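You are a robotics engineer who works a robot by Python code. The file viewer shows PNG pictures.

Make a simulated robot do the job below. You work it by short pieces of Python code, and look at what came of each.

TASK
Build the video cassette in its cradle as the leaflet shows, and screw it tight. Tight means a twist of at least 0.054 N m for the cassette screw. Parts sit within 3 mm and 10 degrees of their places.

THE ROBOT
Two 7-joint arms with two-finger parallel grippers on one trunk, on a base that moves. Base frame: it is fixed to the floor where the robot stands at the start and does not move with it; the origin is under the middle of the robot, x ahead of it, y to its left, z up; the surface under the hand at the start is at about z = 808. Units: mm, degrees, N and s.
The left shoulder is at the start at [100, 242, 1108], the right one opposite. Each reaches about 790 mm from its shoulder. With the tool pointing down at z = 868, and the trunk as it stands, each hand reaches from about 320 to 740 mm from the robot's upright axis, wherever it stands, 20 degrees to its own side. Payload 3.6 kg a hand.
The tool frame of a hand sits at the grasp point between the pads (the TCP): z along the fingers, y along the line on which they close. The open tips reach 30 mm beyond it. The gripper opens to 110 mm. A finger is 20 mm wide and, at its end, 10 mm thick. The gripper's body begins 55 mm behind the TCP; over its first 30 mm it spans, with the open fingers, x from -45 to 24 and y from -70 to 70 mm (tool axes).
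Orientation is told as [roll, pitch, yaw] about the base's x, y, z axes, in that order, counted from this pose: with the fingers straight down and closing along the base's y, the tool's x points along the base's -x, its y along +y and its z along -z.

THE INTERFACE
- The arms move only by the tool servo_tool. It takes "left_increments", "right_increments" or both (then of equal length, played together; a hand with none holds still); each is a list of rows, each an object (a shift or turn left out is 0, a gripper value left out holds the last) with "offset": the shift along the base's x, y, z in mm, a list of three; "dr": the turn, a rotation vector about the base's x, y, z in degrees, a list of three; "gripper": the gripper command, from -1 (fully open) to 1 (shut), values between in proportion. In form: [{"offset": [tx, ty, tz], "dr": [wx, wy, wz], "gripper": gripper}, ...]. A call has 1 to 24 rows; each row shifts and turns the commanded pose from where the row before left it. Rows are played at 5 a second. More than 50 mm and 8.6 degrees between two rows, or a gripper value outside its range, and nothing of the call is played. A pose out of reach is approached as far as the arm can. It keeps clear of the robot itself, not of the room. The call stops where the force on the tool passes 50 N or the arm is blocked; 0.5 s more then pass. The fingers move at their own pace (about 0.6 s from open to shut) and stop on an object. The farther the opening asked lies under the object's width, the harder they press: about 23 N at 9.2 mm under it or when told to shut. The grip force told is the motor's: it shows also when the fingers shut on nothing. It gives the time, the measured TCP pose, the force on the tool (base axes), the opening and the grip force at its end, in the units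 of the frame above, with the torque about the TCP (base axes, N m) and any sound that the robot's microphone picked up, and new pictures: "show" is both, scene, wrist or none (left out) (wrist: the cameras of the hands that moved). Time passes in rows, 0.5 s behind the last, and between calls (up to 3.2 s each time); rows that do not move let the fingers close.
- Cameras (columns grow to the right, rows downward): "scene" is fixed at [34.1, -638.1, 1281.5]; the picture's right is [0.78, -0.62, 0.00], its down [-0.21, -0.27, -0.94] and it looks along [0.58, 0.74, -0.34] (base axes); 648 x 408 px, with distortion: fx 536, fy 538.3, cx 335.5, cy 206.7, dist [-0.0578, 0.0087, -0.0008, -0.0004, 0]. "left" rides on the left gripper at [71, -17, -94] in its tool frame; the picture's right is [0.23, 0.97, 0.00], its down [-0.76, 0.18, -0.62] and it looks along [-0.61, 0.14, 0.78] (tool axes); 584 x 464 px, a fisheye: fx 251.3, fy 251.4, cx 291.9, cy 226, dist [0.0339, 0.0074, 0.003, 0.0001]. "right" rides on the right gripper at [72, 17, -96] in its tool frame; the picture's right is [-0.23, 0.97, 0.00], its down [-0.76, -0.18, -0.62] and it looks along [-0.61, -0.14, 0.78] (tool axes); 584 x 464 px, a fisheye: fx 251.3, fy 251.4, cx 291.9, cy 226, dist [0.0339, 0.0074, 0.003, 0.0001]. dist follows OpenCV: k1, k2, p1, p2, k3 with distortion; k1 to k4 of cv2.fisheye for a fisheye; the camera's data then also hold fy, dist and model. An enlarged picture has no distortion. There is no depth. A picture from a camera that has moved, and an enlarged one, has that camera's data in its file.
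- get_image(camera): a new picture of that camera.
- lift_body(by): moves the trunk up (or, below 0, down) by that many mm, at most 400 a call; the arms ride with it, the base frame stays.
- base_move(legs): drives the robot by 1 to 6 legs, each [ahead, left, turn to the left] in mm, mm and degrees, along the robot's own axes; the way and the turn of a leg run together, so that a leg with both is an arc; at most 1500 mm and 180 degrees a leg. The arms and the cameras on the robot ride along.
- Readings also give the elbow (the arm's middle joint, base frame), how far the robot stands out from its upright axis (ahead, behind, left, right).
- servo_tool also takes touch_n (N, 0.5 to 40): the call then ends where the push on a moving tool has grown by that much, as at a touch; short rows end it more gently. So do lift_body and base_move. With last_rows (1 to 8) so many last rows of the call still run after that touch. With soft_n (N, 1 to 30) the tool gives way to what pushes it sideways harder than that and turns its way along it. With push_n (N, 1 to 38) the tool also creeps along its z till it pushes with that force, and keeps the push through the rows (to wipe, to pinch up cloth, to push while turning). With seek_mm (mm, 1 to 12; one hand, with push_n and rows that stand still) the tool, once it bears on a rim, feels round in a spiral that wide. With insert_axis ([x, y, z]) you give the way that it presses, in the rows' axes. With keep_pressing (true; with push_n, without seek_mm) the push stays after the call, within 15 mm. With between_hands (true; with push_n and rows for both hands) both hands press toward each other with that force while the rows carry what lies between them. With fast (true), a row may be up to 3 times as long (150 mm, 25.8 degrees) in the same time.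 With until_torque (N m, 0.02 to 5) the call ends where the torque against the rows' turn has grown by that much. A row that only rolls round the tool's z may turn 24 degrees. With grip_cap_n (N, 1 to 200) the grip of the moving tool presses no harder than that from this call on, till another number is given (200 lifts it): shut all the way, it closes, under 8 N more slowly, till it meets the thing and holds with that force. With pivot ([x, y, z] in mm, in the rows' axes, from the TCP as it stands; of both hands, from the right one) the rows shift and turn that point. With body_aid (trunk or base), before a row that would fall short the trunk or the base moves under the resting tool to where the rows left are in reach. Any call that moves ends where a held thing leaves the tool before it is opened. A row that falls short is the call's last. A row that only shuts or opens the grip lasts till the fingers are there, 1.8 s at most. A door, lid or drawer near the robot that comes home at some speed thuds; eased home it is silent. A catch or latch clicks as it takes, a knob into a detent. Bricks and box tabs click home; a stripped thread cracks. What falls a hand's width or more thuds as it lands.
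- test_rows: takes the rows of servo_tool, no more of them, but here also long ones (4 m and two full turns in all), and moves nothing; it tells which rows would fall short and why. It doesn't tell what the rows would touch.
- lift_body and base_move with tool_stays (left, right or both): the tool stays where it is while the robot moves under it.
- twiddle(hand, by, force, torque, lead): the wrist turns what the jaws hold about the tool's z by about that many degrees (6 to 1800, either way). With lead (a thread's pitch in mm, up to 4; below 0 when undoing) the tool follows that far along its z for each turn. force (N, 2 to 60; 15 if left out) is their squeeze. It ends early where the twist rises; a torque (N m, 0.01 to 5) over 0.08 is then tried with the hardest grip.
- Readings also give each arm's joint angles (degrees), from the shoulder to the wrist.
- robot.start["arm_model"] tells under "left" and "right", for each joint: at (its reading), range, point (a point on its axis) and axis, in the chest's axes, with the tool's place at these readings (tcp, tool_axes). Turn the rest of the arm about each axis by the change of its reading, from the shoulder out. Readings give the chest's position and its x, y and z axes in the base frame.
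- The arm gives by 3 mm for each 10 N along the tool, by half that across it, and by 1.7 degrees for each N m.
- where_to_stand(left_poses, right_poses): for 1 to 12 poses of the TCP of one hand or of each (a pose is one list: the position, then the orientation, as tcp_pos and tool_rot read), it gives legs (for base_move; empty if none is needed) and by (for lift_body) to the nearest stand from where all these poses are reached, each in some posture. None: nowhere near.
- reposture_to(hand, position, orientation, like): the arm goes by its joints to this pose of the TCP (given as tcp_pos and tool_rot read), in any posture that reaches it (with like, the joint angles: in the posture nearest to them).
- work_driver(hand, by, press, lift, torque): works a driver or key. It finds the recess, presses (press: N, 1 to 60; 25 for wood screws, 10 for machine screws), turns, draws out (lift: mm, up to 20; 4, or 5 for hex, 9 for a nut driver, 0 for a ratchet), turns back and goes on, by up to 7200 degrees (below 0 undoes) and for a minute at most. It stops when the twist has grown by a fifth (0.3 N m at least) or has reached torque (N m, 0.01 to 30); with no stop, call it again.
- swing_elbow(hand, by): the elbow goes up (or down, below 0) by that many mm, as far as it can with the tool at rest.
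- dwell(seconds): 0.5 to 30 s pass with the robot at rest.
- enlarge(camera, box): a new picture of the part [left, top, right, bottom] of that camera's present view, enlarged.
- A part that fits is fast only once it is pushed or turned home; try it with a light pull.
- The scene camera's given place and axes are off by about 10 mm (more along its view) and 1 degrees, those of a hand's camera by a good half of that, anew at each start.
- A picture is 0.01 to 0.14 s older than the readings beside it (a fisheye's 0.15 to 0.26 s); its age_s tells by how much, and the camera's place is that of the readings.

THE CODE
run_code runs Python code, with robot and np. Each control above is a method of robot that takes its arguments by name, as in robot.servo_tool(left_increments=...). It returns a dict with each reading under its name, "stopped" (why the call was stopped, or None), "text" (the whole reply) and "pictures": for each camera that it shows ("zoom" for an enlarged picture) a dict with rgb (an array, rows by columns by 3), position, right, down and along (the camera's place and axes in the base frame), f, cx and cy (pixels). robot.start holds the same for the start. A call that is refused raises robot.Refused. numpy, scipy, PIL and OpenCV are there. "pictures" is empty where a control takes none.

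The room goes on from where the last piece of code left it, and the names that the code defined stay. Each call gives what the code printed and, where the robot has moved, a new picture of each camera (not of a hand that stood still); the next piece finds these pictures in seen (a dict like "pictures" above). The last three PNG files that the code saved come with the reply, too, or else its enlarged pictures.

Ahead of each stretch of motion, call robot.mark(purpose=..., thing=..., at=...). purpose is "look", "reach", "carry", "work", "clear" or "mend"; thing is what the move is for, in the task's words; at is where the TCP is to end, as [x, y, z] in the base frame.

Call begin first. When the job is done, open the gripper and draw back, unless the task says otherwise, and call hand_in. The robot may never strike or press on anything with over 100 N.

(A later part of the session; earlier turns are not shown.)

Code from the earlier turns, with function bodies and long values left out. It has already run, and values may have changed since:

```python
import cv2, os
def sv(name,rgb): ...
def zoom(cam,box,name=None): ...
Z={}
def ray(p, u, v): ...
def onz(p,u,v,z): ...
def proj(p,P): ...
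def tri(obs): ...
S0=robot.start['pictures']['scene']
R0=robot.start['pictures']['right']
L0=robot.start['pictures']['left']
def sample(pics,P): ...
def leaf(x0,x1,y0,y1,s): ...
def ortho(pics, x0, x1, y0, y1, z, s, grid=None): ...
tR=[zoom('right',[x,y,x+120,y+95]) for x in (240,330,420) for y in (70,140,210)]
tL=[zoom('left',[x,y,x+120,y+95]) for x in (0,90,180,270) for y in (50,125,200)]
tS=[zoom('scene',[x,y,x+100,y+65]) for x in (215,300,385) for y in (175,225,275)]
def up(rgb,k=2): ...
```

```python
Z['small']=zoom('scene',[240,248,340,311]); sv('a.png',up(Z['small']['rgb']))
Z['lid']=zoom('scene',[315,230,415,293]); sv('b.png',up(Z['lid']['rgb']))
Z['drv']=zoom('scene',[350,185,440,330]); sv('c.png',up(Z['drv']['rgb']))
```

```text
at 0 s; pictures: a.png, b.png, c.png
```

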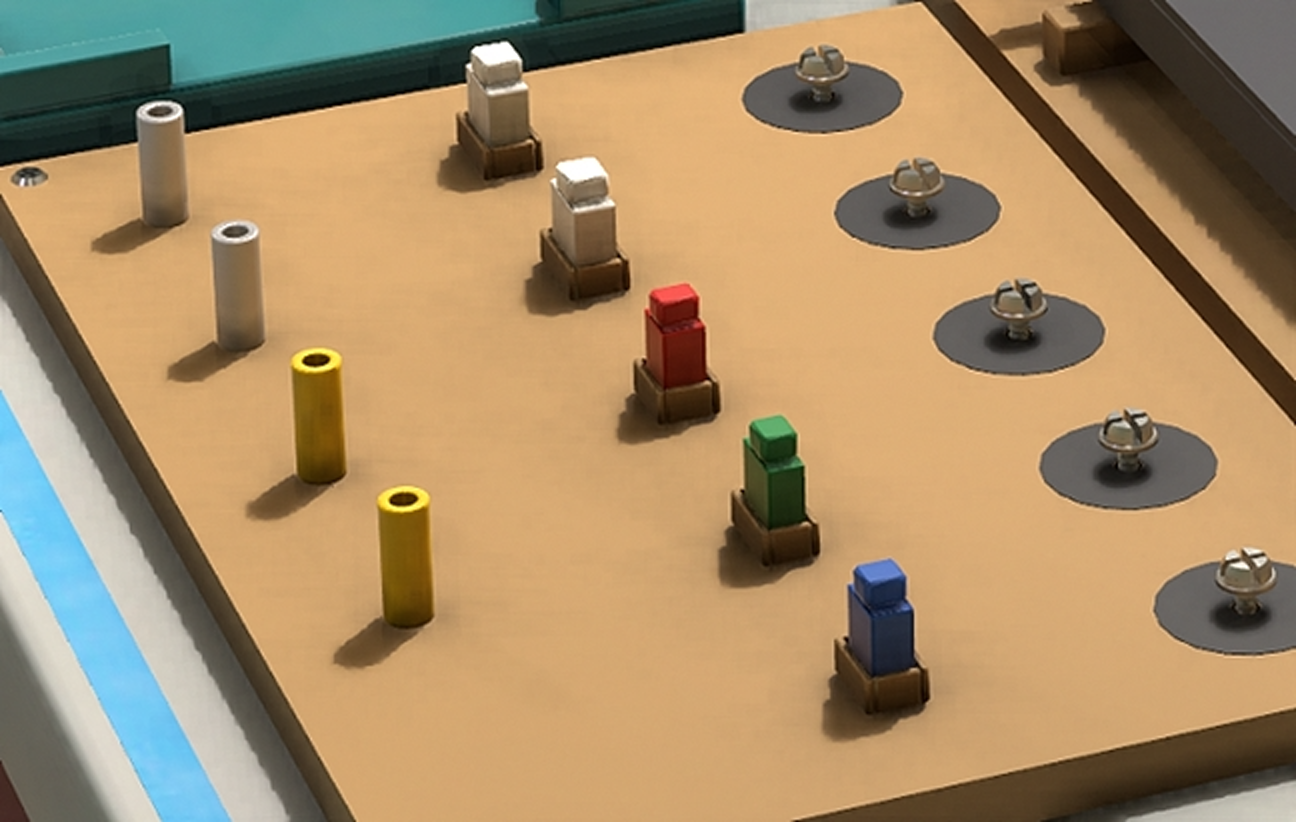

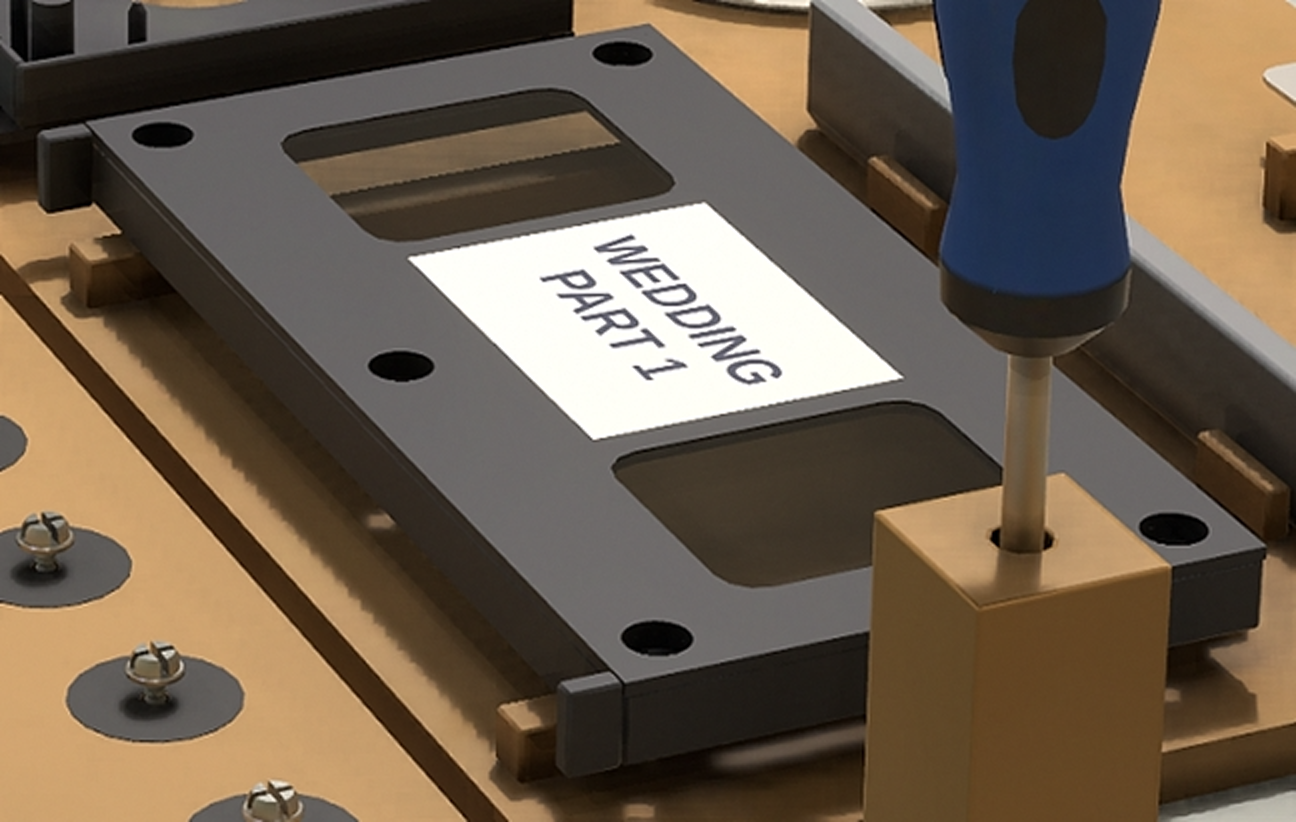

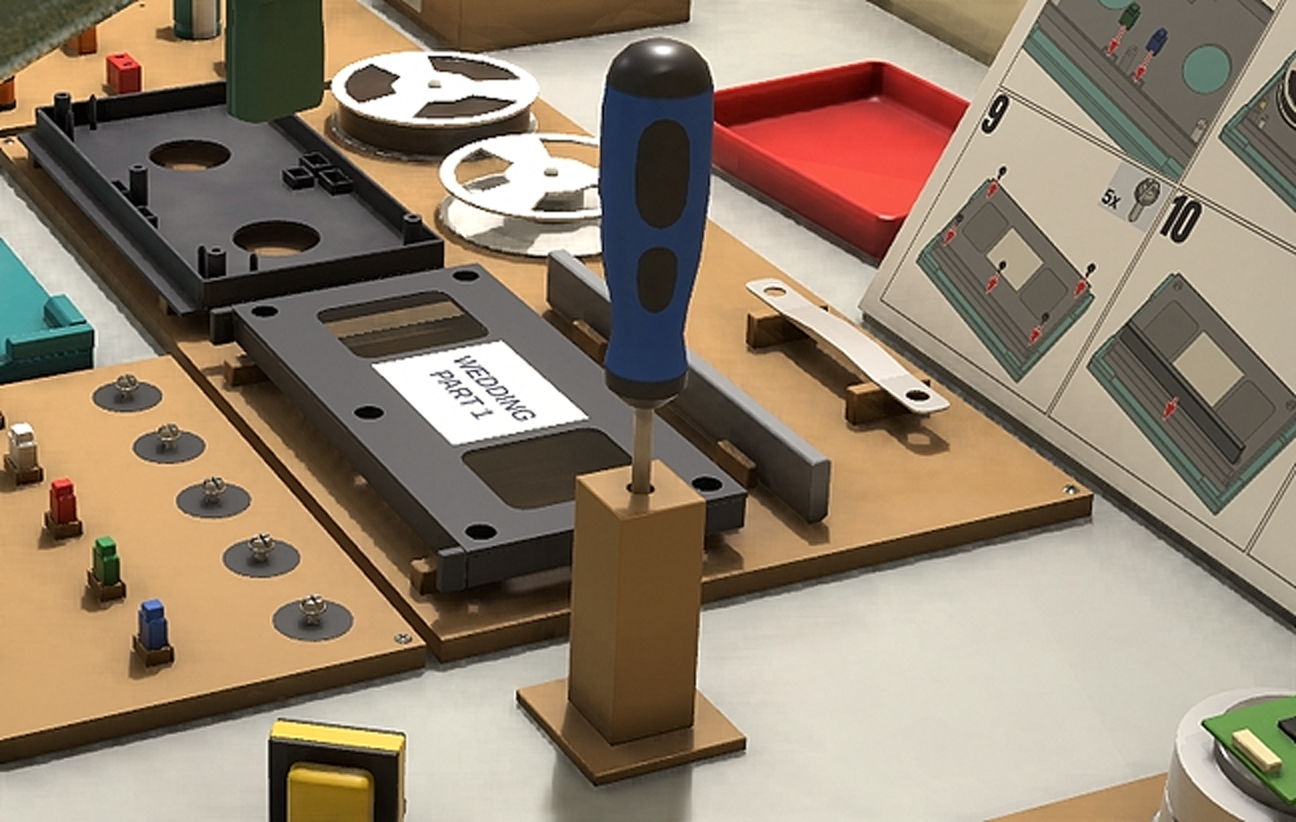

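```python
from scipy.optimize import least_squares
from scipy.spatial.transform import Rotation as Rot
def camR(p):
    M=np.array([p['right'],p['down'],p['along']],float).T
    U,_,Vt=np.linalg.svd(M); return U@Vt
VIEWS={}  # name -> (cam, pos, R)
OBS=[]    # (view, point, dir in cam frame, sigma rad)
def addview(name,cam,p): VIEWS[name]=(cam,np.array(p['position'],float),camR(p))
def addobs_pt(view,name,P,sig):
    cam,o,R=VIEWS[view]; d=R.T@(np.array(P,float)-o); OBS.append((view,name,d/np.linalg.norm(d),sig))
addview('S','scene',S0); addview('R0','right',R0); addview('L0','left',L0)
def o2p(c,r): return [800-r/1.8,450-c/1.8,815]
dR=dict(W1=(512,604),W2=(584,624),Y1=(656,644),Y2=(728,664),bs1=(490,632),bs2=(897,494),bs3=(181,268),bs4=(1009,86),d1=(578,443),d4=(785,500),d5=(853,519),Lmf=(730,360),Lrf=(883,406),Lrb=(922,264),Blb=(211,58),Blf=(174,203),Bmf=(333,245),drvhole=(1033,347))
dL=dict(W1=(523,599),W2=(592,618),Y1=(662,636),Y2=(733,654),bs1=(469,626),bs2=(860,491),bs3=(173,282),d1=(553,445),d2=(619,462),d3=(685,480),d4=(752,497),d5=(818,515),Lmf=(742,362),Lrf=(891,404),Lrb=(930,267),Blf=(220,215),Bmf=(373,256))
dS=dict(W1=(369,509),W2=(449,531),Y1=(528,554),Y2=(607,577),bs1=(383,559),bs2=(829,417),bs3=(26,154),d1=(477,355),d2=(554,378),d3=(631,400),d4=(707,422),d5=(782,444),Llf=(423,201),Llb=(462,49),Lmf=(594,248),Lrf=(762,300),Lrb=(800,150),Bmf=(138,106),Brf=(315,163),drvhole=(780,187))
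for v,dd,sg in (('R0',dR,0.0012),('L0',dL,0.0015),('S',dS,0.0005)):
    for k,(c,r) in dd.items(): addobs_pt(v,k,o2p(c,r),sg)
def addobs_px(view,name,p,u,v,sig):
    d=ray(p,u,v); addobs_pt(view,name,np.array(p['position'])+d*100,sig)
def u2(x): return (x+0.5)/2-0.5
addobs_px('S','bs4',Z['spring'],u2(1222),u2(601),0.0005)
addobs_px('S','Blf',Z['shell'],u2(218),u2(158),0.0005)
CAL={c:np.zeros(6) for c in ('scene','left','right')}
PRI={'scene':[10,10,15,0.017,0.017,0.017],'left':[5,5,6,0.01,0.01,0.01],'right':[5,5,6,0.01,0.01,0.01]}
def vpose(view,cal=None):
    cam,o,R=VIEWS[view]; c=(cal or CAL)[cam]
    return o+R@c[:3], R@Rot.from_rotvec(c[3:]).as_matrix()
def bundle():
    names=sorted({n for _,n,_,_ in OBS if sum(1 for o in OBS if o[1]==n)>1})
    ob=[o for o in OBS if o[1] in names]
    def triv(n):
        A=np.zeros((3,3)); b=np.zeros(3)
        for v,k,d,s in ob:
            if k==n:
                o,R=vpose(v); w=R@d; M=np.eye(3)-np.outer(w,w); A+=M; b+=M@o
        return np.linalg.solve(A,b)
    cams=['scene','left','right']
    x0=np.concatenate([CAL[c] for c in cams]+[triv(n) for n in names])
    def res(x):
        cal={c:x[6*i:6*i+6] for i,c in enumerate(cams)}; P=x[18:].reshape(-1,3); r=[]
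        vp={v:vpose(v,cal) for v in VIEWS}
        for v,k,d,s in ob:
            o,R=vp[v]; q=R.T@(P[names.index(k)]-o); r.append((q/np.linalg.norm(q)-d)/s)
        for c in cams: r.append(cal[c]/PRI[c])
        return np.concatenate(r)
    s=least_squares(res,x0,x_scale='jac')
    for i,c in enumerate(cams): CAL[c]=s.x[6*i:6*i+6]
    print('rms',np.sqrt(np.mean(s.fun**2)))
    return dict(zip(names,s.x[18:].reshape(-1,3)))
np.set_printoptions(precision=2,suppress=True,linewidth=160)
PT=bundle()
for k,v in PT.items(): print(k,v)
for c in CAL: print(c,CAL[c][:3],np.degrees(CAL[c][3:]))
```

```text
rms 0.26699401833607084
Blf [668.06 326.15 829.96]
Bmf [646.52 243.34 830.21]
Lmf [592.88  38.61 824.41]
Lrb [643.81 -63.62 825.52]
Lrf [569.18 -43.05 824.58]
W1 [464.32 157.34 819.54]
W2 [453.84 118.54 819.55]
Y1 [443.17  79.66 819.86]
Y2 [432.42  40.63 820.29]
bs1 [454.83 180.69 802.77]
bs2 [533.61 -49.62 804.26]
bs3 [659.46 355.21 802.44]
bs4 [ 762.83 -112.12  805.62]
d1 [561.83 130.83 803.27]
d2 [551.24  91.96 803.3 ]
d3 [540.71  52.89 803.32]
d4 [530.1   13.84 803.67]
d5 [519.36 -24.76 803.94]
drvhole [ 562.8  -114.64  871.88]
scene [-5.29 12.55 -0.06] [-1.45  0.15 -0.5 ]
left [ 0.53  1.44 -7.81] [-0.05 -0.12  0.12]
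right [0.93 1.7  5.97] [ 0.05 -0.16 -0.35]
at 0 s; pictures: none, as the robot has not moved
```

```python
def fix(p,cam):
    q=dict(p); R=camR(p); c=CAL[cam]; q['position']=np.array(p['position'],float)+R@c[:3]; R2=R@Rot.from_rotvec(c[3:]).as_matrix()
    q['right'],q['down'],q['along']=R2[:,0],R2[:,1],R2[:,2]; return q
TH=-15.3
def RW():
    t=np.radians(TH); return np.array([[np.cos(t),-np.sin(t),0],[np.sin(t),np.cos(t),0],[0,0,1]])
def W2B(w): return np.asarray(w,float)@RW().T
def B2W(b): return np.asarray(b,float)@RW()
def zz(k,u,v,z): return onz(fix(Z[k],'scene'),u2(u),u2(v),z)
for n,a in dict(reel1=('reels',357,260,824),reel2=('reels',623,461,824),sp1=('spring',549,153,819),sp2=('spring',873,389,819),flap1=('spring',53,62,831),flap2=('spring',655,540,831),
   Brb=('shell',1020,437,830),Brf=('shell',570,512,830),Llf=('lid',162,134,824.5),Llb=('lid',622,53,824.5)).items():
    P=zz(*a); print(n,P,B2W(P))
for k,v in PT.items(): print(k,B2W(v))
# driver top
d=ray(fix(Z['drv'],'scene'),u2(661),u2(38)); o=fix(Z['drv'],'scene')['position']; t=np.linalg.norm(PT['drvhole'][:2]-o[:2])/np.linalg.norm(d[:2]); print('driver top',o+d*t)
yU=TH-90; yV=TH
poses=[list(W2B([700,440,850]))+[0,0,yU],list(W2B([700,350,850]))+[0,0,yU],list(W2B([735,200,845]))+[0,0,yU],list(W2B([443,409,850]))+[0,0,yU],list(W2B([406,153,845]))+[0,0,yU],list(W2B([406,153,845]))+[0,0,yV],
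 list(W2B([507,113,838]))+[0,0,yU],list(W2B([573,38,960]))+[0,0,yV],list(W2B([573,38,1070]))+[0,0,yV],list(W2B([410,495,1000]))+[0,0,yV],list(W2B([410,320,1000]))+[0,0,yV],list(W2B([410,320,850]))+[0,0,yU]]
print(robot.where_to_stand(left_poses=[[float(a) for a in p] for p in poses])['text'])
print(robot.where_to_stand(left_poses=[[float(a) for a in p] for p in poses[3:]])['text'])
```

```text
reel1 [808.03 256.94 824.  ] [711.59 461.05 824.  ]
reel2 [780.94 155.84 824.  ] [712.14 356.38 824.  ]
sp1 [776.62  32.69 819.  ] [740.47 236.46 819.  ]
sp2 [753.39 -54.21 819.  ] [740.99 146.52 819.  ]
flap1 [719.48  86.54 831.  ] [671.14 273.33 831.  ]
flap2 [674.89 -82.48 831.  ] [672.74  98.53 831.  ]
Brb [699.65 143.09 830.  ] [637.1  322.64 830.  ]
Brf [623.95 162.91 830.  ] [558.84 321.78 830.  ]
Llf [613.63 120.95 824.5 ] [559.96 278.58 824.5 ]
Llb [689.27 101.17 824.5 ] [638.14 279.47 824.5 ]
Blf [558.32 490.87 829.96]
Bmf [559.39 405.32 830.21]
Lmf [561.68 193.69 824.41]
Lrb [637.78 108.52 825.52]
Lrf [560.36 108.66 824.58]
W1 [406.34 274.29 819.54]
W2 [406.47 234.09 819.55]
Y1 [406.44 193.78 819.86]
Y2 [406.37 153.29 820.29]
bs1 [391.04 294.3  802.77]
bs2 [527.79  92.94 804.26]
bs3 [542.36 516.63 802.44]
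bs4 [765.38  93.15 805.62]
d1 [507.39 274.45 803.27]
d2 [507.44 234.16 803.3 ]
d3 [507.59 193.69 803.32]
d4 [507.66 153.23 803.67]
d5 [507.49 113.16 803.94]
drvhole [573.11  37.93 871.88]
driver top [ 562.11 -113.93 1003.88]
legs: [[75.0, 0.0, 0.0], [0.0, 0.0, -15.0]]
by: 0.0
legs: [[75.0, -150.0, 0.0]]
by: 0.0
at 0 s; pictures: scene
```

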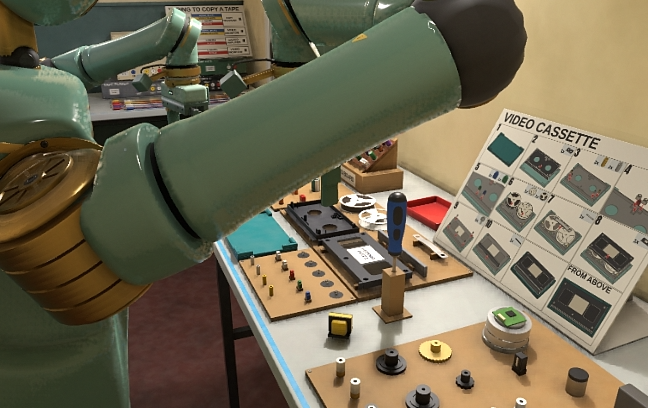

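```python
AM=robot.start['arm_model']
RT0=np.diag([-1.,1,-1])
def rpy2R(r): return Rot.from_euler('xyz',r,degrees=True).as_matrix()@RT0
def R2rpy(R): return Rot.from_matrix(R@RT0).as_euler('xyz',degrees=True)
def fk(hand,q,cpos,cax):
    m=AM[hand]; R=np.eye(3); t=np.zeros(3); pts=[]
    for i in range(7):
        a=np.array(m['axis'][i]); a/=np.linalg.norm(a); p=np.array(m['point'][i]); pts.append(R@p+t)
        Ri=Rot.from_rotvec(a*np.radians(q[i]-m['at'][i])).as_matrix()
        t=R@(p-Ri@p)+t; R=R@Ri
    C=np.array(cax).T
    return C@(R@np.array(m['tcp'])+t)+cpos, C@R@np.array(m['tool_axes']).T, np.array(pts)@C.T+cpos
def chest(x,y,h,dz=0):
    Rz=Rot.from_euler('z',h+0.2,degrees=True).as_matrix()
    return Rz@(np.array(robot.start['chest position'])-[-0.6,-1.8,0])+[x,y,dz], (Rz@np.array(robot.start['chest axes']).T).T
def ik(hand,P,R,q0,cpos,cax):
    rg=np.array(AM[hand]['range']); mid=rg.mean(1); hw=(rg[:,1]-rg[:,0])/2
    def f(q):
        p,Rt,_=fk(hand,q,cpos,cax)
        return np.concatenate([p-P,5*np.degrees(Rot.from_matrix(Rt@R.T).as_rotvec()),0.3*((q-mid)/hw)**3,0.002*(q-q0)])
    s=least_squares(f,np.clip(q0,rg[:,0]+3.1,rg[:,1]-3.1),bounds=(rg[:,0]+3,rg[:,1]-3))
    return s.x,np.linalg.norm(s.fun[:6])
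print(fk('left',robot.start['left_joint angles'],*chest(-0.6,-1.8,-0.2))[0])
tests=dict(reel1=[711,461,850],reel2=[712,356,850],spring=[740,192,845],flap=[672,190,845],shell=[595,405,850],cradle=[443,409,850],Y2=[406,153,845],d5=[507,113,838],drv=[573,38,975],drvup=[573,38,1070],sl=[410,495,1010],sr=[410,320,1010])
def trystand(x,y,h,yaws,q0=None):
    ch=chest(x,y,h); print('stand',x,y,h)
    for yw in yaws:
        q=np.array(robot.start['left_joint angles'])
        for a in np.linspace(0,1,6): q,_=ik('left',W2B([500,400,950]),rpy2R([0,0,h+a*(yw-h)]),q,*ch)
        for k,w in tests.items():
            qq=q.copy()
            for a in (0.33,0.66,1): qq,e=ik('left',W2B(np.array([500,400,950])*(1-a)+a*np.array(w)),rpy2R([0,0,yw]),qq,*ch)
            print('  ',round(yw),k,np.round(qq),round(e,1))
trystand(75,0,-15,[TH-90,TH])
```

```text
[ 420.12  330.61 1019.2 ]
stand 75 0 -15
   -105 reel1 [  88.   39.  -68.   43.  108. -109.  -54.] 0.0
   -105 reel2 [  89.   36.  -74.   58.  112. -109.  -35.] 0.0
   -105 spring [  90.   13.  -75.   44.  108. -109.  -26.] 0.0
   -105 flap [  90.   27.  -83.   75.  113. -108.   -9.] 0.0
   -105 shell [  85.   62.  -79.   94.  115. -105.  -26.] 0.0
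   -105 cradle [ 73.  87. -74. 128. 110. -96. -20.] 0.0
   -105 Y2 [  93.   40.  -97.  138.  108. -105.   42.] 0.0
   -105 d5 [  93.   30.  -93.  114.  111. -104.   27.] 0.0
   -105 drv [ 111.   14.  -90.   90.  135. -112.   23.] 0.0
   -105 drvup [ 123.   12.  -89.   84.  150. -120.   23.] 0.0
   -105 sl [  60.  107.  -37.  121.  143. -115.  -32.] 0.0
   -105 sr [ 122.   77.  -88.  140.  152. -125.   17.] 0.0
   -15 reel1 [  88.   39.  -68.   43.  108. -109.   36.] 0.0
   -15 reel2 [  89.   36.  -75.   58.  112. -109.   55.] 0.0
   -15 spring [  90.   13.  -75.   44.  108. -108.   64.] 0.0
   -15 flap [  91.   27.  -83.   75.  113. -107.   81.] 0.0
   -15 shell [  86.   62.  -79.   94.  115. -104.   63.] 0.0
   -15 cradle [ 74.  87. -74. 128. 110. -96.  70.] 0.0
   -15 Y2 [  96.   39. -101.  138.  107. -101.  131.] 0.0
   -15 d5 [  95.   30.  -96.  114.  111. -101.  116.] 0.0
   -15 drv [ 113.   14.  -93.   90.  135. -109.  111.] 0.0
   -15 drvup [ 125.   12.  -91.   84.  150. -117.  111.] 0.0
   -15 sl [  60.  107.  -37.  121.  143. -115.   58.] 0.0
   -15 sr [ 123.   77.  -89.  140.  152. -124.  107.] 0.0
at 0 s; pictures: none, as the robot has not moved
```

```python
robot.mark(purpose='reach',thing='lower shell of the cassette',at=[560,205,1019])
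r=robot.base_move(legs=[[70,8,-15]])
print(r['text']); ST=r
```

```text
time: 1.8
left_tcp_pos: [560.3, 214.5, 1018.9]
left_tool_rot: [0.0, 0.1, -14.5]
left_ft_force: [0.0, 0.1, 0.5]
left_torque: [0.01, -0.01, 0.0]
left_opening: 109.9
left_finger_force: 0.1
left_joint angles: [104.2, 71.1, -71.1, 120.6, 152.2, -136.2, 102.5]
left_elbow: [420.3, 451.2, 1119.2]
right_tcp_pos: [438.9, -182.9, 1061.7]
right_tool_rot: [0.1, 0.1, -14.7]
right_ft_force: [-0.1, 1.0, 0.1]
right_torque: [0.0, 0.01, -0.03]
right_opening: 110.2
right_finger_force: 0.0
right_joint angles: [130.1, 28.9, -92.2, 115.1, -99.0, 109.5, -129.6]
right_elbow: [318.9, -446.6, 1237.5]
trunk travel left (down, up): [-225.0, 538.0]
robot x, y, heading: [69.3, -6.7, -14.6]
stands out: [476.0, 327.0, 598.0, 425.0]
chest position: [146.8, -20.4, 1112.2]
chest axes: [[0.943, -0.2464, -0.2237], [0.2529, 0.9675, 0.0], [0.2164, -0.0566, 0.9747]]
at 2 s; pictures: scene, right, left
```

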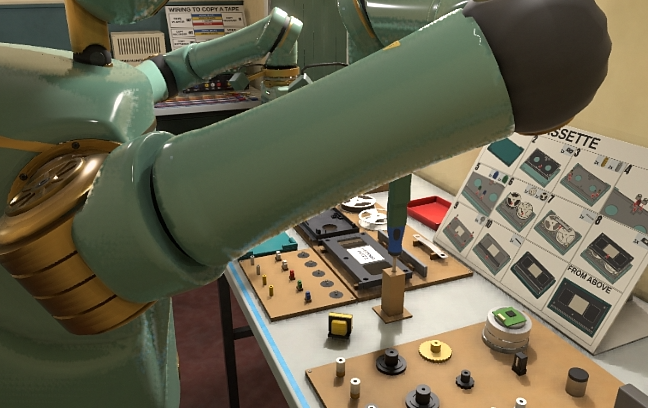

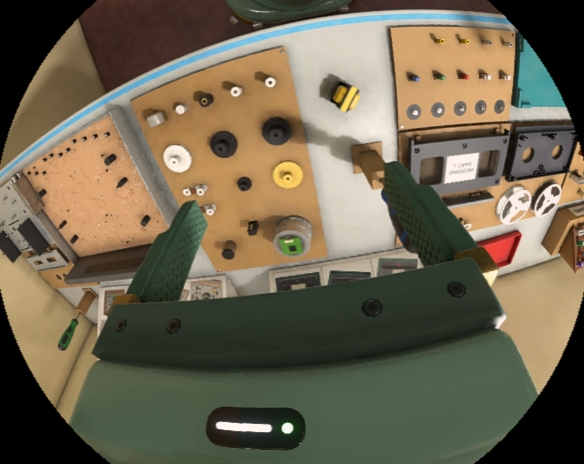

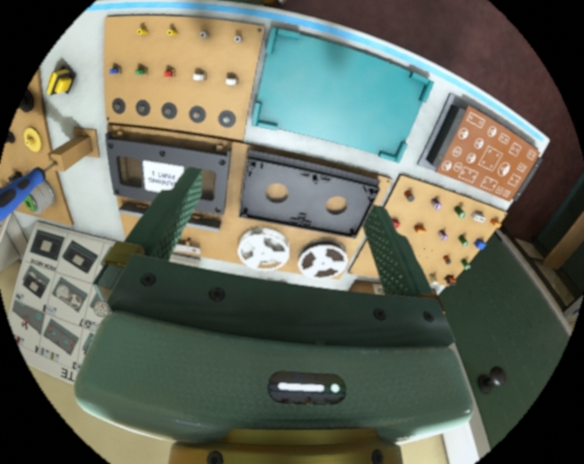

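```python
TILES={'S':tS+[Z[k] for k in ('shell','reels','spring','small','lid')],'R0':tR,'L0':tL}
def snap(name,cam,boxes):
    ts=[zoom(cam,b) for b in boxes]
    if name not in TILES: TILES[name]=[]; addview(name,cam,ts[0])
    TILES[name]+=ts; return ts
def ftiles(view): return [fix(t,VIEWS[view][0]) for t in TILES[view]]
def wortho(view,u0,u1,v0,v1,z,s,grid=None):
    us=u1-np.arange(0,(u1-u0)*s)/s; vs=v1-np.arange(0,(v1-v0)*s)/s
    P=W2B(np.stack(np.broadcast_arrays(us[:,None],vs[None,:],np.full((1,1),float(z))),-1))
    im=sample(ftiles(view),P)
    if grid:
        for x in np.arange(np.ceil(u0/grid)*grid,u1,grid):
            r=int(round((u1-x)*s)); cv2.line(im,(0,r),(10,r),(255,0,255),1); cv2.putText(im,str(int(x)),(12,r+4),0,0.4,(255,0,255),1)
        for y in np.arange(np.ceil(v0/grid)*grid,v1,grid):
            c=int(round((v1-y)*s)); cv2.line(im,(c,0),(c,10),(255,0,255),1); cv2.putText(im,str(int(y)),(c-12,22),0,0.4,(255,0,255),1)
    return im
snap('L1','left',[[x,y,x+100,y+79] for x in (20,100,180,260,340) for y in (5,70,135,205)])
snap('R1','right',[[x,y,x+100,y+79] for x in (340,410,483) for y in (20,90,160)])
sv('a.png',wortho('L1',360,780,20,540,806,2.4,20))
sv('b.png',wortho('R1',360,780,20,540,806,2.4,20))
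```

```text
at 2 s; pictures: a.png, b.png
```

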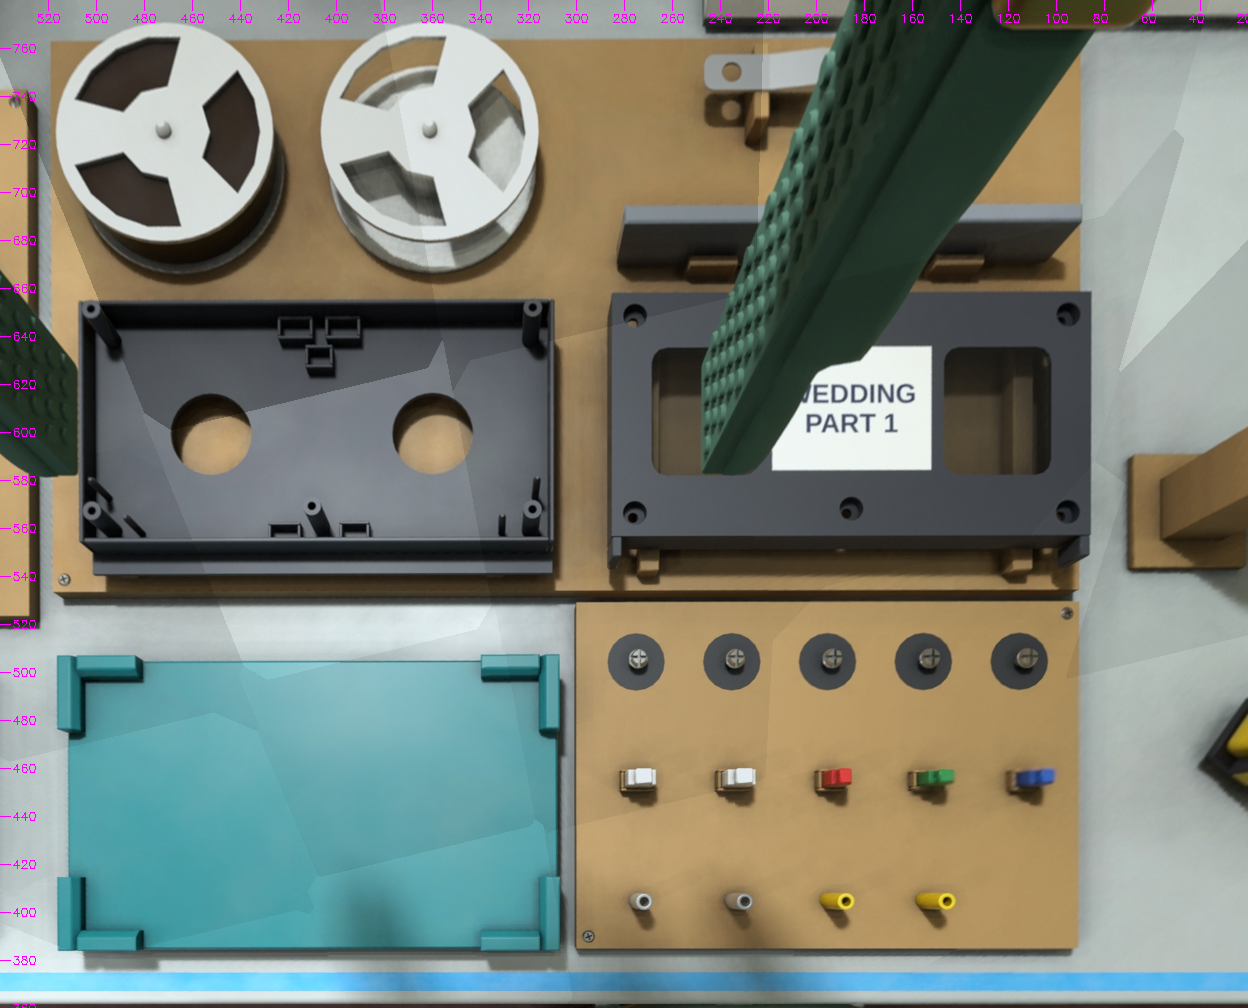

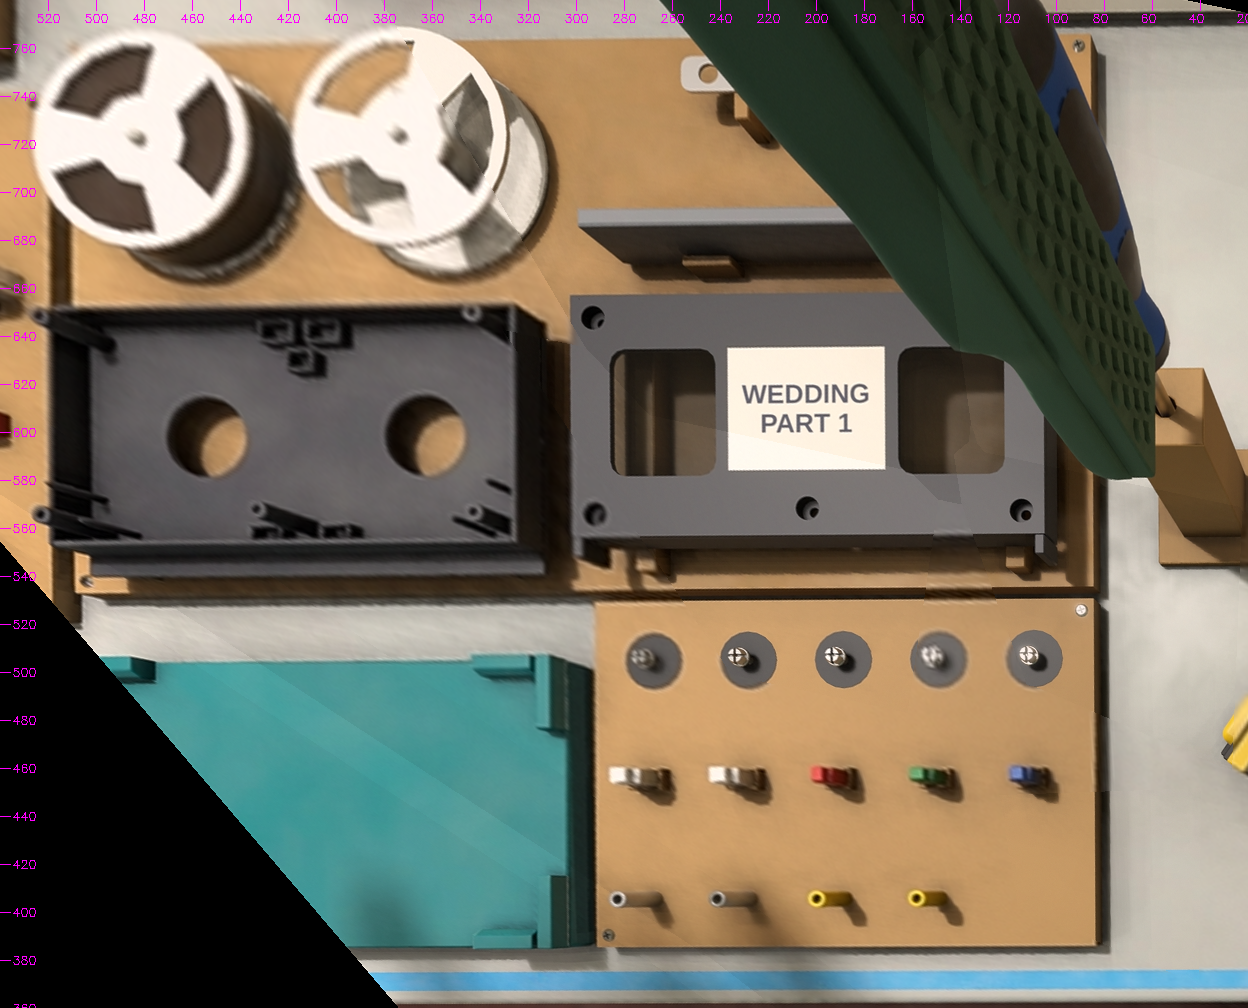

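```python
def addobs_w(view,name,w,sig):
    # w: work-frame point on the ray, under the present calibration
    o,R=vpose(view); d=R.T@(W2B(w)-o)
    OBS[:]=[x for x in OBS if not(x[0]==view and x[1]==name)]
    OBS.append((view,name,d/np.linalg.norm(d),sig))
VD={}  # per-view pose noise
def vpose(view,cal=None,vd=None):
    cam,o,R=VIEWS[view]; c=(cal or CAL)[cam]; e=(vd if vd is not None else VD).get(view,np.zeros(6))
    o2=o+R@c[:3]; R2=R@Rot.from_rotvec(c[3:]).as_matrix()
    return o2+e[:3], Rot.from_rotvec(e[3:]).as_matrix()@R2
def ftiles(view):
    o,R=vpose(view); out=[]
    for t in TILES[view]:
        q=dict(t); q['position']=o; q['right'],q['down'],q['along']=R[:,0],R[:,1],R[:,2]; out.append(q)
    return out
def o2w(c,r): return [780-r/2.4,540-c/2.4,806]
dL1=dict(W1=(643,901),W2=(744,901),Y1=(845,901),Y2=(947,901),bs1=(588,936),bs2=(1067,613),bs3=(64,579),d1=(636,661),d2=(732,661),d3=(827,661),d4=(923,661),d5=(1019,661),Llf=(635,513),Llb=(635,315),Lmf=(851,508),Lrf=(1068,511),Lrb=(1068,314),
 Blb=(91,309),Blf=(91,510),Bmf=(312,506),Brf=(532,509),Brb=(532,309),Hl=(211,434),Hr=(433,433),n1=(163,128),n2=(429,128),sp1=(731,71))
dR1=dict(W1=(618,899),W2=(717,899),Y1=(816,899),Y2=(916,898),bs1=(608,935),bs2=(1081,610),bs3=(86,581),bs4=(1078,46),d1=(654,661),d2=(748,660),d3=(843,660),d4=(939,659),d5=(1034,659),Llf=(595,514),Llb=(593,318),Lmf=(807,508),Lrf=(1021,510),
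 Blb=(38,315),Blf=(40,513),Bmf=(258,509),Brf=(474,511),Brb=(471,313),Hl=(207,437),Hr=(426,436),sp1=(707,74))
for v,dd in (('L1',dL1),('R1',dR1)):
    for k,(c,r) in dd.items(): addobs_w(v,k,o2w(c,r),0.0015)
addobs_px('S','n1',Z['reels'],u2(357),u2(256),0.0007); addobs_px('S','n2',Z['reels'],u2(623),u2(457),0.0007)
addobs_px('S','sp1',Z['spring'],u2(549),u2(153),0.0005); addobs_px('S','Brb',Z['shell'],u2(1020),u2(437),0.0005)
addobs_px('S','Hl',Z['shell'],u2(510),u2(294),0.0005); addobs_px('S','Hr',Z['shell'],u2(709),u2(484),0.0005)
from scipy.sparse import lil_matrix
def bundle(vsig=(0.7,0.002),verbose=True):
    cnt={}
    for o in OBS: cnt[o[1]]=cnt.get(o[1],0)+1
    names=sorted(n for n in cnt if cnt[n]>1); ni={n:i for i,n in enumerate(names)}
    ob=[o for o in OBS if o[1] in ni]
    def triv(n):
        A=np.zeros((3,3)); b=np.zeros(3)
        for v,k,d,s in ob:
            if k==n:
                o,R=vpose(v); w=R@d; M=np.eye(3)-np.outer(w,w); A+=M; b+=M@o
        return np.linalg.solve(A+1e-9*np.eye(3),b)
    cams=['scene','left','right']; vs=[v for v in VIEWS if any(o[0]==v for o in ob)]; hv=[v for v in vs if VIEWS[v][0]!='scene']
    x0=np.concatenate([CAL[c] for c in cams]+[VD.get(v,np.zeros(6)) for v in hv]+[triv(n) for n in names]); n0=18+6*len(hv)
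    vi=np.array([vs.index(o[0]) for o in ob]); pi=np.array([ni[o[1]] for o in ob]); D=np.array([o[2] for o in ob]); SG=np.array([o[3] for o in ob])
    def res(x):
        cal={c:x[6*i:6*i+6] for i,c in enumerate(cams)}; vd={v:x[18+6*i:24+6*i] for i,v in enumerate(hv)}; P=x[n0:].reshape(-1,3)
        vp=[vpose(v,cal,vd) for v in vs]; O=np.array([a for a,b in vp]); RR=np.array([b for a,b in vp])
        q=np.einsum('nji,nj->ni',RR[vi],P[pi]-O[vi]); r=[((q/np.linalg.norm(q,axis=1)[:,None]-D)/SG[:,None]).ravel()]
        for c in cams: r.append(cal[c]/PRI[c])
        for v in hv: r.append(vd[v]/np.repeat(vsig,3))
        r.append(EXTRA(cal,{n:P[i] for n,i in ni.items()}))
        return np.concatenate(r)
    s=least_squares(res,x0,x_scale='jac',loss='soft_l1',f_scale=2.0)
    for i,c in enumerate(cams): CAL[c]=s.x[6*i:6*i+6]
    for i,v in enumerate(hv): VD[v]=s.x[18+6*i:24+6*i]
    e=np.linalg.norm(s.fun[:3*len(ob)].reshape(-1,3),axis=1)
    if verbose:
        print('rms',np.sqrt(np.mean(e**2)),[(o[0],o[1],round(a,1)) for o,a in zip(ob,e) if a>2.5])
        for c in CAL: print(c,CAL[c][:3],np.degrees(CAL[c][3:]))
        for v in hv: print(v,VD[v][:3],np.degrees(VD[v][3:]))
    return {n:B2W(p) for n,p in zip(names,s.x[n0:].reshape(-1,3))}
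def EXTRA(cal,P):
    zs=np.array([P[k][2] for k in ('d1','d2','d3','d4','d5')]); zb=np.array([P[k][2] for k in ('bs1','bs2','bs3','bs4')])
    return np.concatenate([(zs-zs.mean())/0.1,(zb-zb.mean())/0.3])
PT=bundle()
for k,v in PT.items(): print(k,v)
```

```text
rms 0.31099130764773875 []
scene [-5.13 15.32  1.85] [-1.35 -0.03 -0.08]
left [ 0.77  1.7  -9.45] [0.13 0.11 0.32]
right [1.31 0.75 5.18] [ 0.44  0.   -0.09]
R0 [ 0.15 -0.23 -0.34] [-0.05  0.03  0.05]
L0 [-0.21  0.19 -0.16] [ 0.03  0.04 -0.04]
L1 [ 0.12 -0.22  0.26] [-0.03 -0.03  0.03]
R1 [-0.03  0.26  0.29] [ 0.05 -0.02 -0.05]
Blb [631.76 491.04 830.77]
Blf [554.69 491.34 830.41]
Bmf [555.91 405.91 830.24]
Brb [631.81 320.88 830.29]
Brf [554.54 320.86 829.96]
Hl [594.23 451.38 812.7 ]
Hr [594.33 360.37 812.7 ]
Llb [634.22 279.9  823.51]
Llf [556.35 279.8  823.52]
Lmf [558.12 194.75 823.53]
Lrb [634.03 109.68 823.75]
Lrf [556.75 109.69 823.48]
W1 [403.1  275.56 819.77]
W2 [403.15 235.3  819.72]
Y1 [403.11 195.02 819.86]
Y2 [403.11 154.54 820.1 ]
bs1 [387.79 295.56 803.24]
bs2 [524.12  94.17 803.21]
bs3 [538.73 517.19 803.21]
bs4 [760.77  94.15 803.22]
d1 [503.88 275.48 803.  ]
d2 [503.89 235.14 803.  ]
d3 [503.91 194.89 802.99]
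d4 [504.01 154.42 802.99]
d5 [503.87 114.33 803.  ]
drvhole [569.76  38.94 870.2 ]
n1 [710.11 466.97 821.85]
n2 [710.18 361.31 821.52]
sp1 [737.86 239.91 815.91]
at 2 s; pictures: none, as the robot has not moved
```

```python
cp,ca=np.array(ST['chest position']),np.array(ST['chest axes'])
Sf=fix(S0,'scene'); so=Sf['position']
def segdist(a0,a1,b0,b1):
    t=np.linspace(0,1,40)[:,None]; A=a0+t*(a1-a0); d=b1-b0; s=np.clip((A-b0)@d/(d@d),0,1)[:,None]
    return np.linalg.norm(A-(b0+s*d),axis=1).min()
def clear(q):
    p,R,pts=fk('right',q,cp,ca); segs=[(pts[1],pts[2],62),(pts[2],pts[3],52),(pts[3],pts[5],50),(pts[5],p-R[:,2]*55,65),(p-R[:,2]*55,p+R[:,2]*30,60)]
    out=[]
    for w in ([400,500,830],[490,500,830],[400,320,830],[490,320,830],[445,405,880]):
        out.append(min(segdist(a,b,so,W2B(w))-r for a,b,r in segs))
    return np.round(out),np.round(B2W(pts[3]))
qR=np.array(ST['right_joint angles']); print(clear(qR))
for w in ([470,-160,1160],[470,-160,1260],[450,-200,1350],[400,-300,1300],[470,-200,1062],[420,-450,1000],[350,-550,950],[250,-500,900],[150,-520,850]):
    q=qR.copy(); w0=B2W(ST['right_tcp_pos'])
    for a in np.linspace(0.2,1,5): q,e=ik('right',W2B(w0*(1-a)+a*np.array(w)),rpy2R([0,0,-15]),q,cp,ca)
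    print(w,np.round(q),round(e,1),clear(q))
print(robot.test_rows(right_increments=[{'offset':[-25,-100,200]}])['text'])
z1=zoom('left',[150,150,250,229]); z2=zoom('left',[335,190,435,269])
sv('a.png',np.hstack([z1['rgb'],z2['rgb']]))
sv('b.png',wortho('L1',370,520,290,530,820,5,10))
sv('c.png',wortho('L1',535,660,300,515,822,6,10))
```

```text
(array([-42., -29., -19.,  -4., -34.]), array([ 426., -345., 1238.]))
[470, -160, 1160] [ 144.   43.  -92.  110. -100.  130. -156.] 0.0 (array([-30., -22.,  -9.,  -1., -27.]), array([ 359., -414., 1267.]))
[470, -160, 1260] [ 164.   36. -107.   95.  -90.  134. -169.] 13.2 (array([-3., 18., 18., 39., 11.]), array([ 310., -381., 1339.]))
[450, -200, 1350] [ 167.   39. -100.   91.  -95.  143. -169.] 73.7 (array([-1., 20., 19., 41., 14.]), array([ 288., -396., 1340.]))
[400, -300, 1300] [ 167.   58.  -97.  109.  -99.  148. -169.] 90.9 (array([-18., -10.,  -1.,   5., -14.]), array([ 258., -470., 1279.]))
[470, -200, 1062] [ 133.   55.  -95.  124. -105.  119. -150.] 0.0 (array([-45., -46., -40., -41., -43.]), array([ 349., -459., 1207.]))
[420, -450, 1000] [ 166.   84. -144.  128. -124.  118. -169.] 100.1 (array([18., 25., 11., 13., 26.]), array([ 216., -530., 1143.]))
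[350, -550, 950] [  18.  140.  -52.  130.  -90.   34. -169.] 82.3 (array([-19., -29., -17., -29., -28.]), array([ 170., -439., 1334.]))
[250, -500, 900] [  15.  144.  -72.  140.  -94.   15. -169.] 38.4 (array([-35., -23., -33., -19., -25.]), array([ 171., -428., 1344.]))
[150, -520, 850] [   1.  138.  -92.  130. -116.  -17. -145.] 0.0 (array([-22., -12., -16.,  -5., -15.]), array([ 212., -454., 1315.]))
right hand would fall short: row 1 (row 1: joint 7 at its end (1 is at the shoulder); short by 11.0 mm and 1.0 degrees; another posture of the arm reaches the last pose; with body_aid the robot looks for a place from which the rows are in reach)
at 2 s; pictures: scene, a.png, b.png, c.png
```

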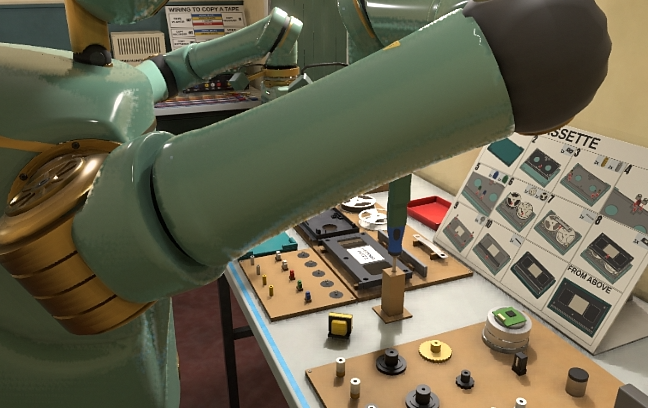

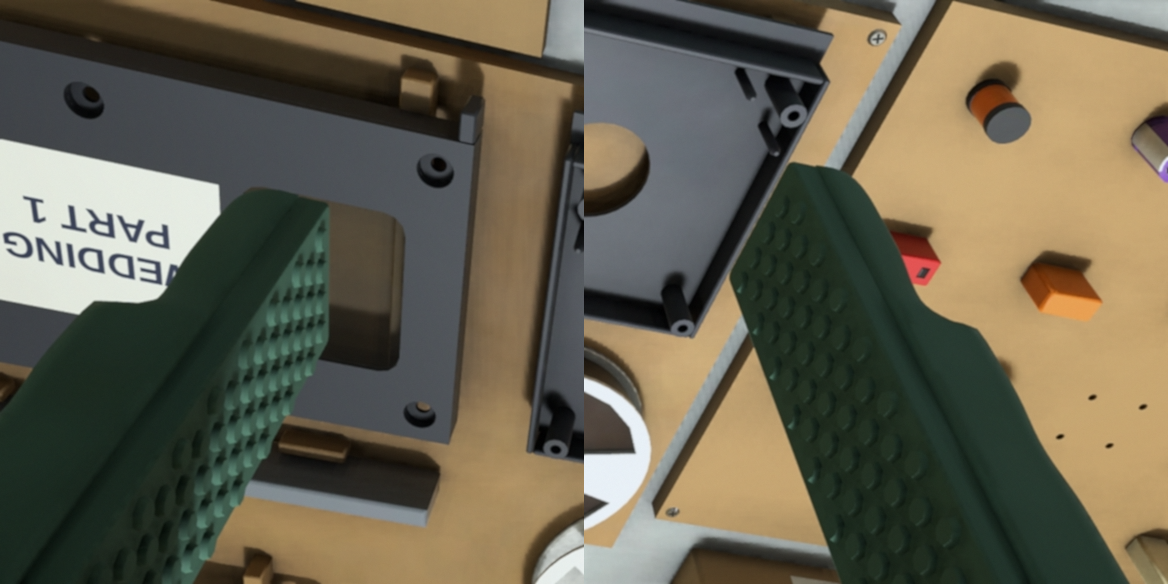

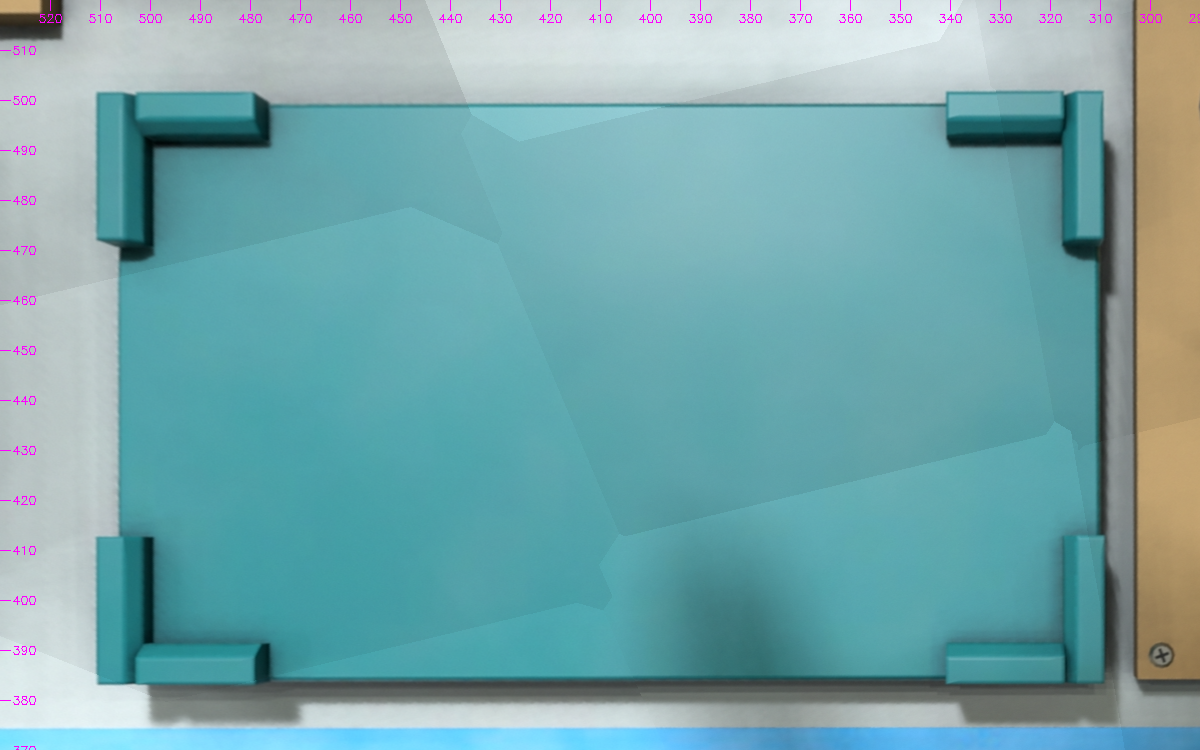

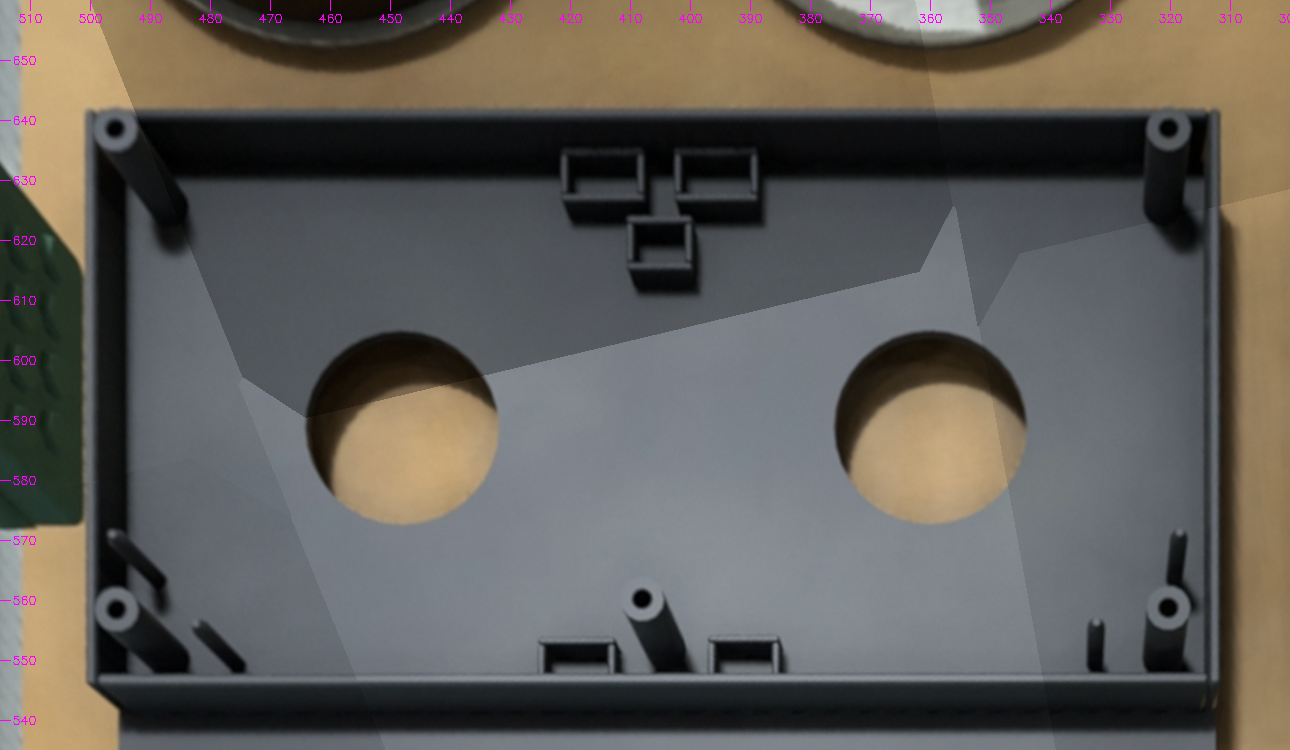

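```python
def cur(hand='left'): return B2W(ST[hand+'_tcp_pos'])
def curR(hand='left'): return rpy2R(ST[hand+'_tool_rot'])
def Ryaw(yw): return rpy2R([0,0,TH+yw])   # yaw counted in the work frame
def smooth_poly(pts,rad):
    pts=[np.array(p,float) for p in pts]; out=[pts[0]]
    for i in range(1,len(pts)-1):
        a,b,c=pts[i-1],pts[i],pts[i+1]; la=np.linalg.norm(b-a); lc=np.linalg.norm(c-b)
        if la<1e-6 or lc<1e-6: continue
        ra=min(rad,la*0.5); rc=min(rad,lc*0.5); p0=b+(a-b)/la*ra; p2=b+(c-b)/lc*rc
        for t in np.linspace(0,1,12): out.append((1-t)**2*p0+2*t*(1-t)*b+t*t*p2)
    out.append(pts[-1]); return np.array(out)
def mkrows(p0,R0_,way,R1=None,grip=None,step=35,n=None,rad=30,rspan=(0,1),gat=0,hold=0):
    C=smooth_poly([p0]+list(way),rad); s=np.r_[0,np.cumsum(np.linalg.norm(np.diff(C,axis=0),axis=1))]; L=s[-1]
    rv=np.zeros(3) if R1 is None else np.degrees(Rot.from_matrix(R1@R0_.T).as_rotvec()); ang=np.linalg.norm(rv)
    def prof(t,a=0.25):
        t=np.clip(t,0,1); v=1/(1-a)
        return np.where(t<a,v*t*t/(2*a),np.where(t>1-a,1-v*(1-t)**2/(2*a),v*(t-a/2)))
    if n is None: n=int(max(np.ceil(L/step/0.75),np.ceil(ang/8.3/0.75/(rspan[1]-rspan[0])),1))
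    n=min(n,24-hold); t=np.arange(n+1)/n; f=prof(t)*L
    P=np.stack([np.interp(f,s,C[:,k]) for k in range(3)],1) if L>1e-9 else np.repeat(C[:1],n+1,0)
    g=prof((t-rspan[0])/(rspan[1]-rspan[0])); rows=[]
    for i in range(n):
        row={'offset':[float(a) for a in W2B(P[i+1]-P[i])],'dr':[float(a) for a in rv*(g[i+1]-g[i])]}
        if grip is not None and i>=gat: row['gripper']=float(grip)
        rows.append(row)
    return rows+[{'offset':[0,0,0]} for _ in range(hold)]
def gcmd(op): return 1-2*op/110
def rep(r=None):
    r=r or ST
    print('t',r['time'],'W',B2W(r['left_tcp_pos']),'rot',np.array(r['left_tool_rot'])-[0,0,TH],'F',B2W(r['left_ft_force']),'T',B2W(r['left_torque']),'open',r['left_opening'],'gf',r['left_finger_force'],'stop',r['stopped'])
    ex=[l for l in r['text'].split('\n') if not l.startswith(('time','left_','right_','trunk','robot x','stands','chest'))]
    if ex: print('   ',ex)
def servo(rows,**kw):
    global ST
    ST=robot.servo_tool(left_increments=rows,**kw); rep(); return ST
def mark(p,thing,w): robot.mark(purpose=p,thing=thing,at=[float(a) for a in W2B(w)])
tgt=[594,406,895]
rl=mkrows(cur(),curR(),[[580,400,960],tgt],Ryaw(-90))
rr=mkrows(cur('right'),curR('right'),[[470,-140,1250]],Ryaw(-25),n=len(rl))
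print(len(rl),robot.test_rows(left_increments=rl,right_increments=rr)['text'])
```

```text
15 every row is in reach
at 2 s; pictures: scene
```

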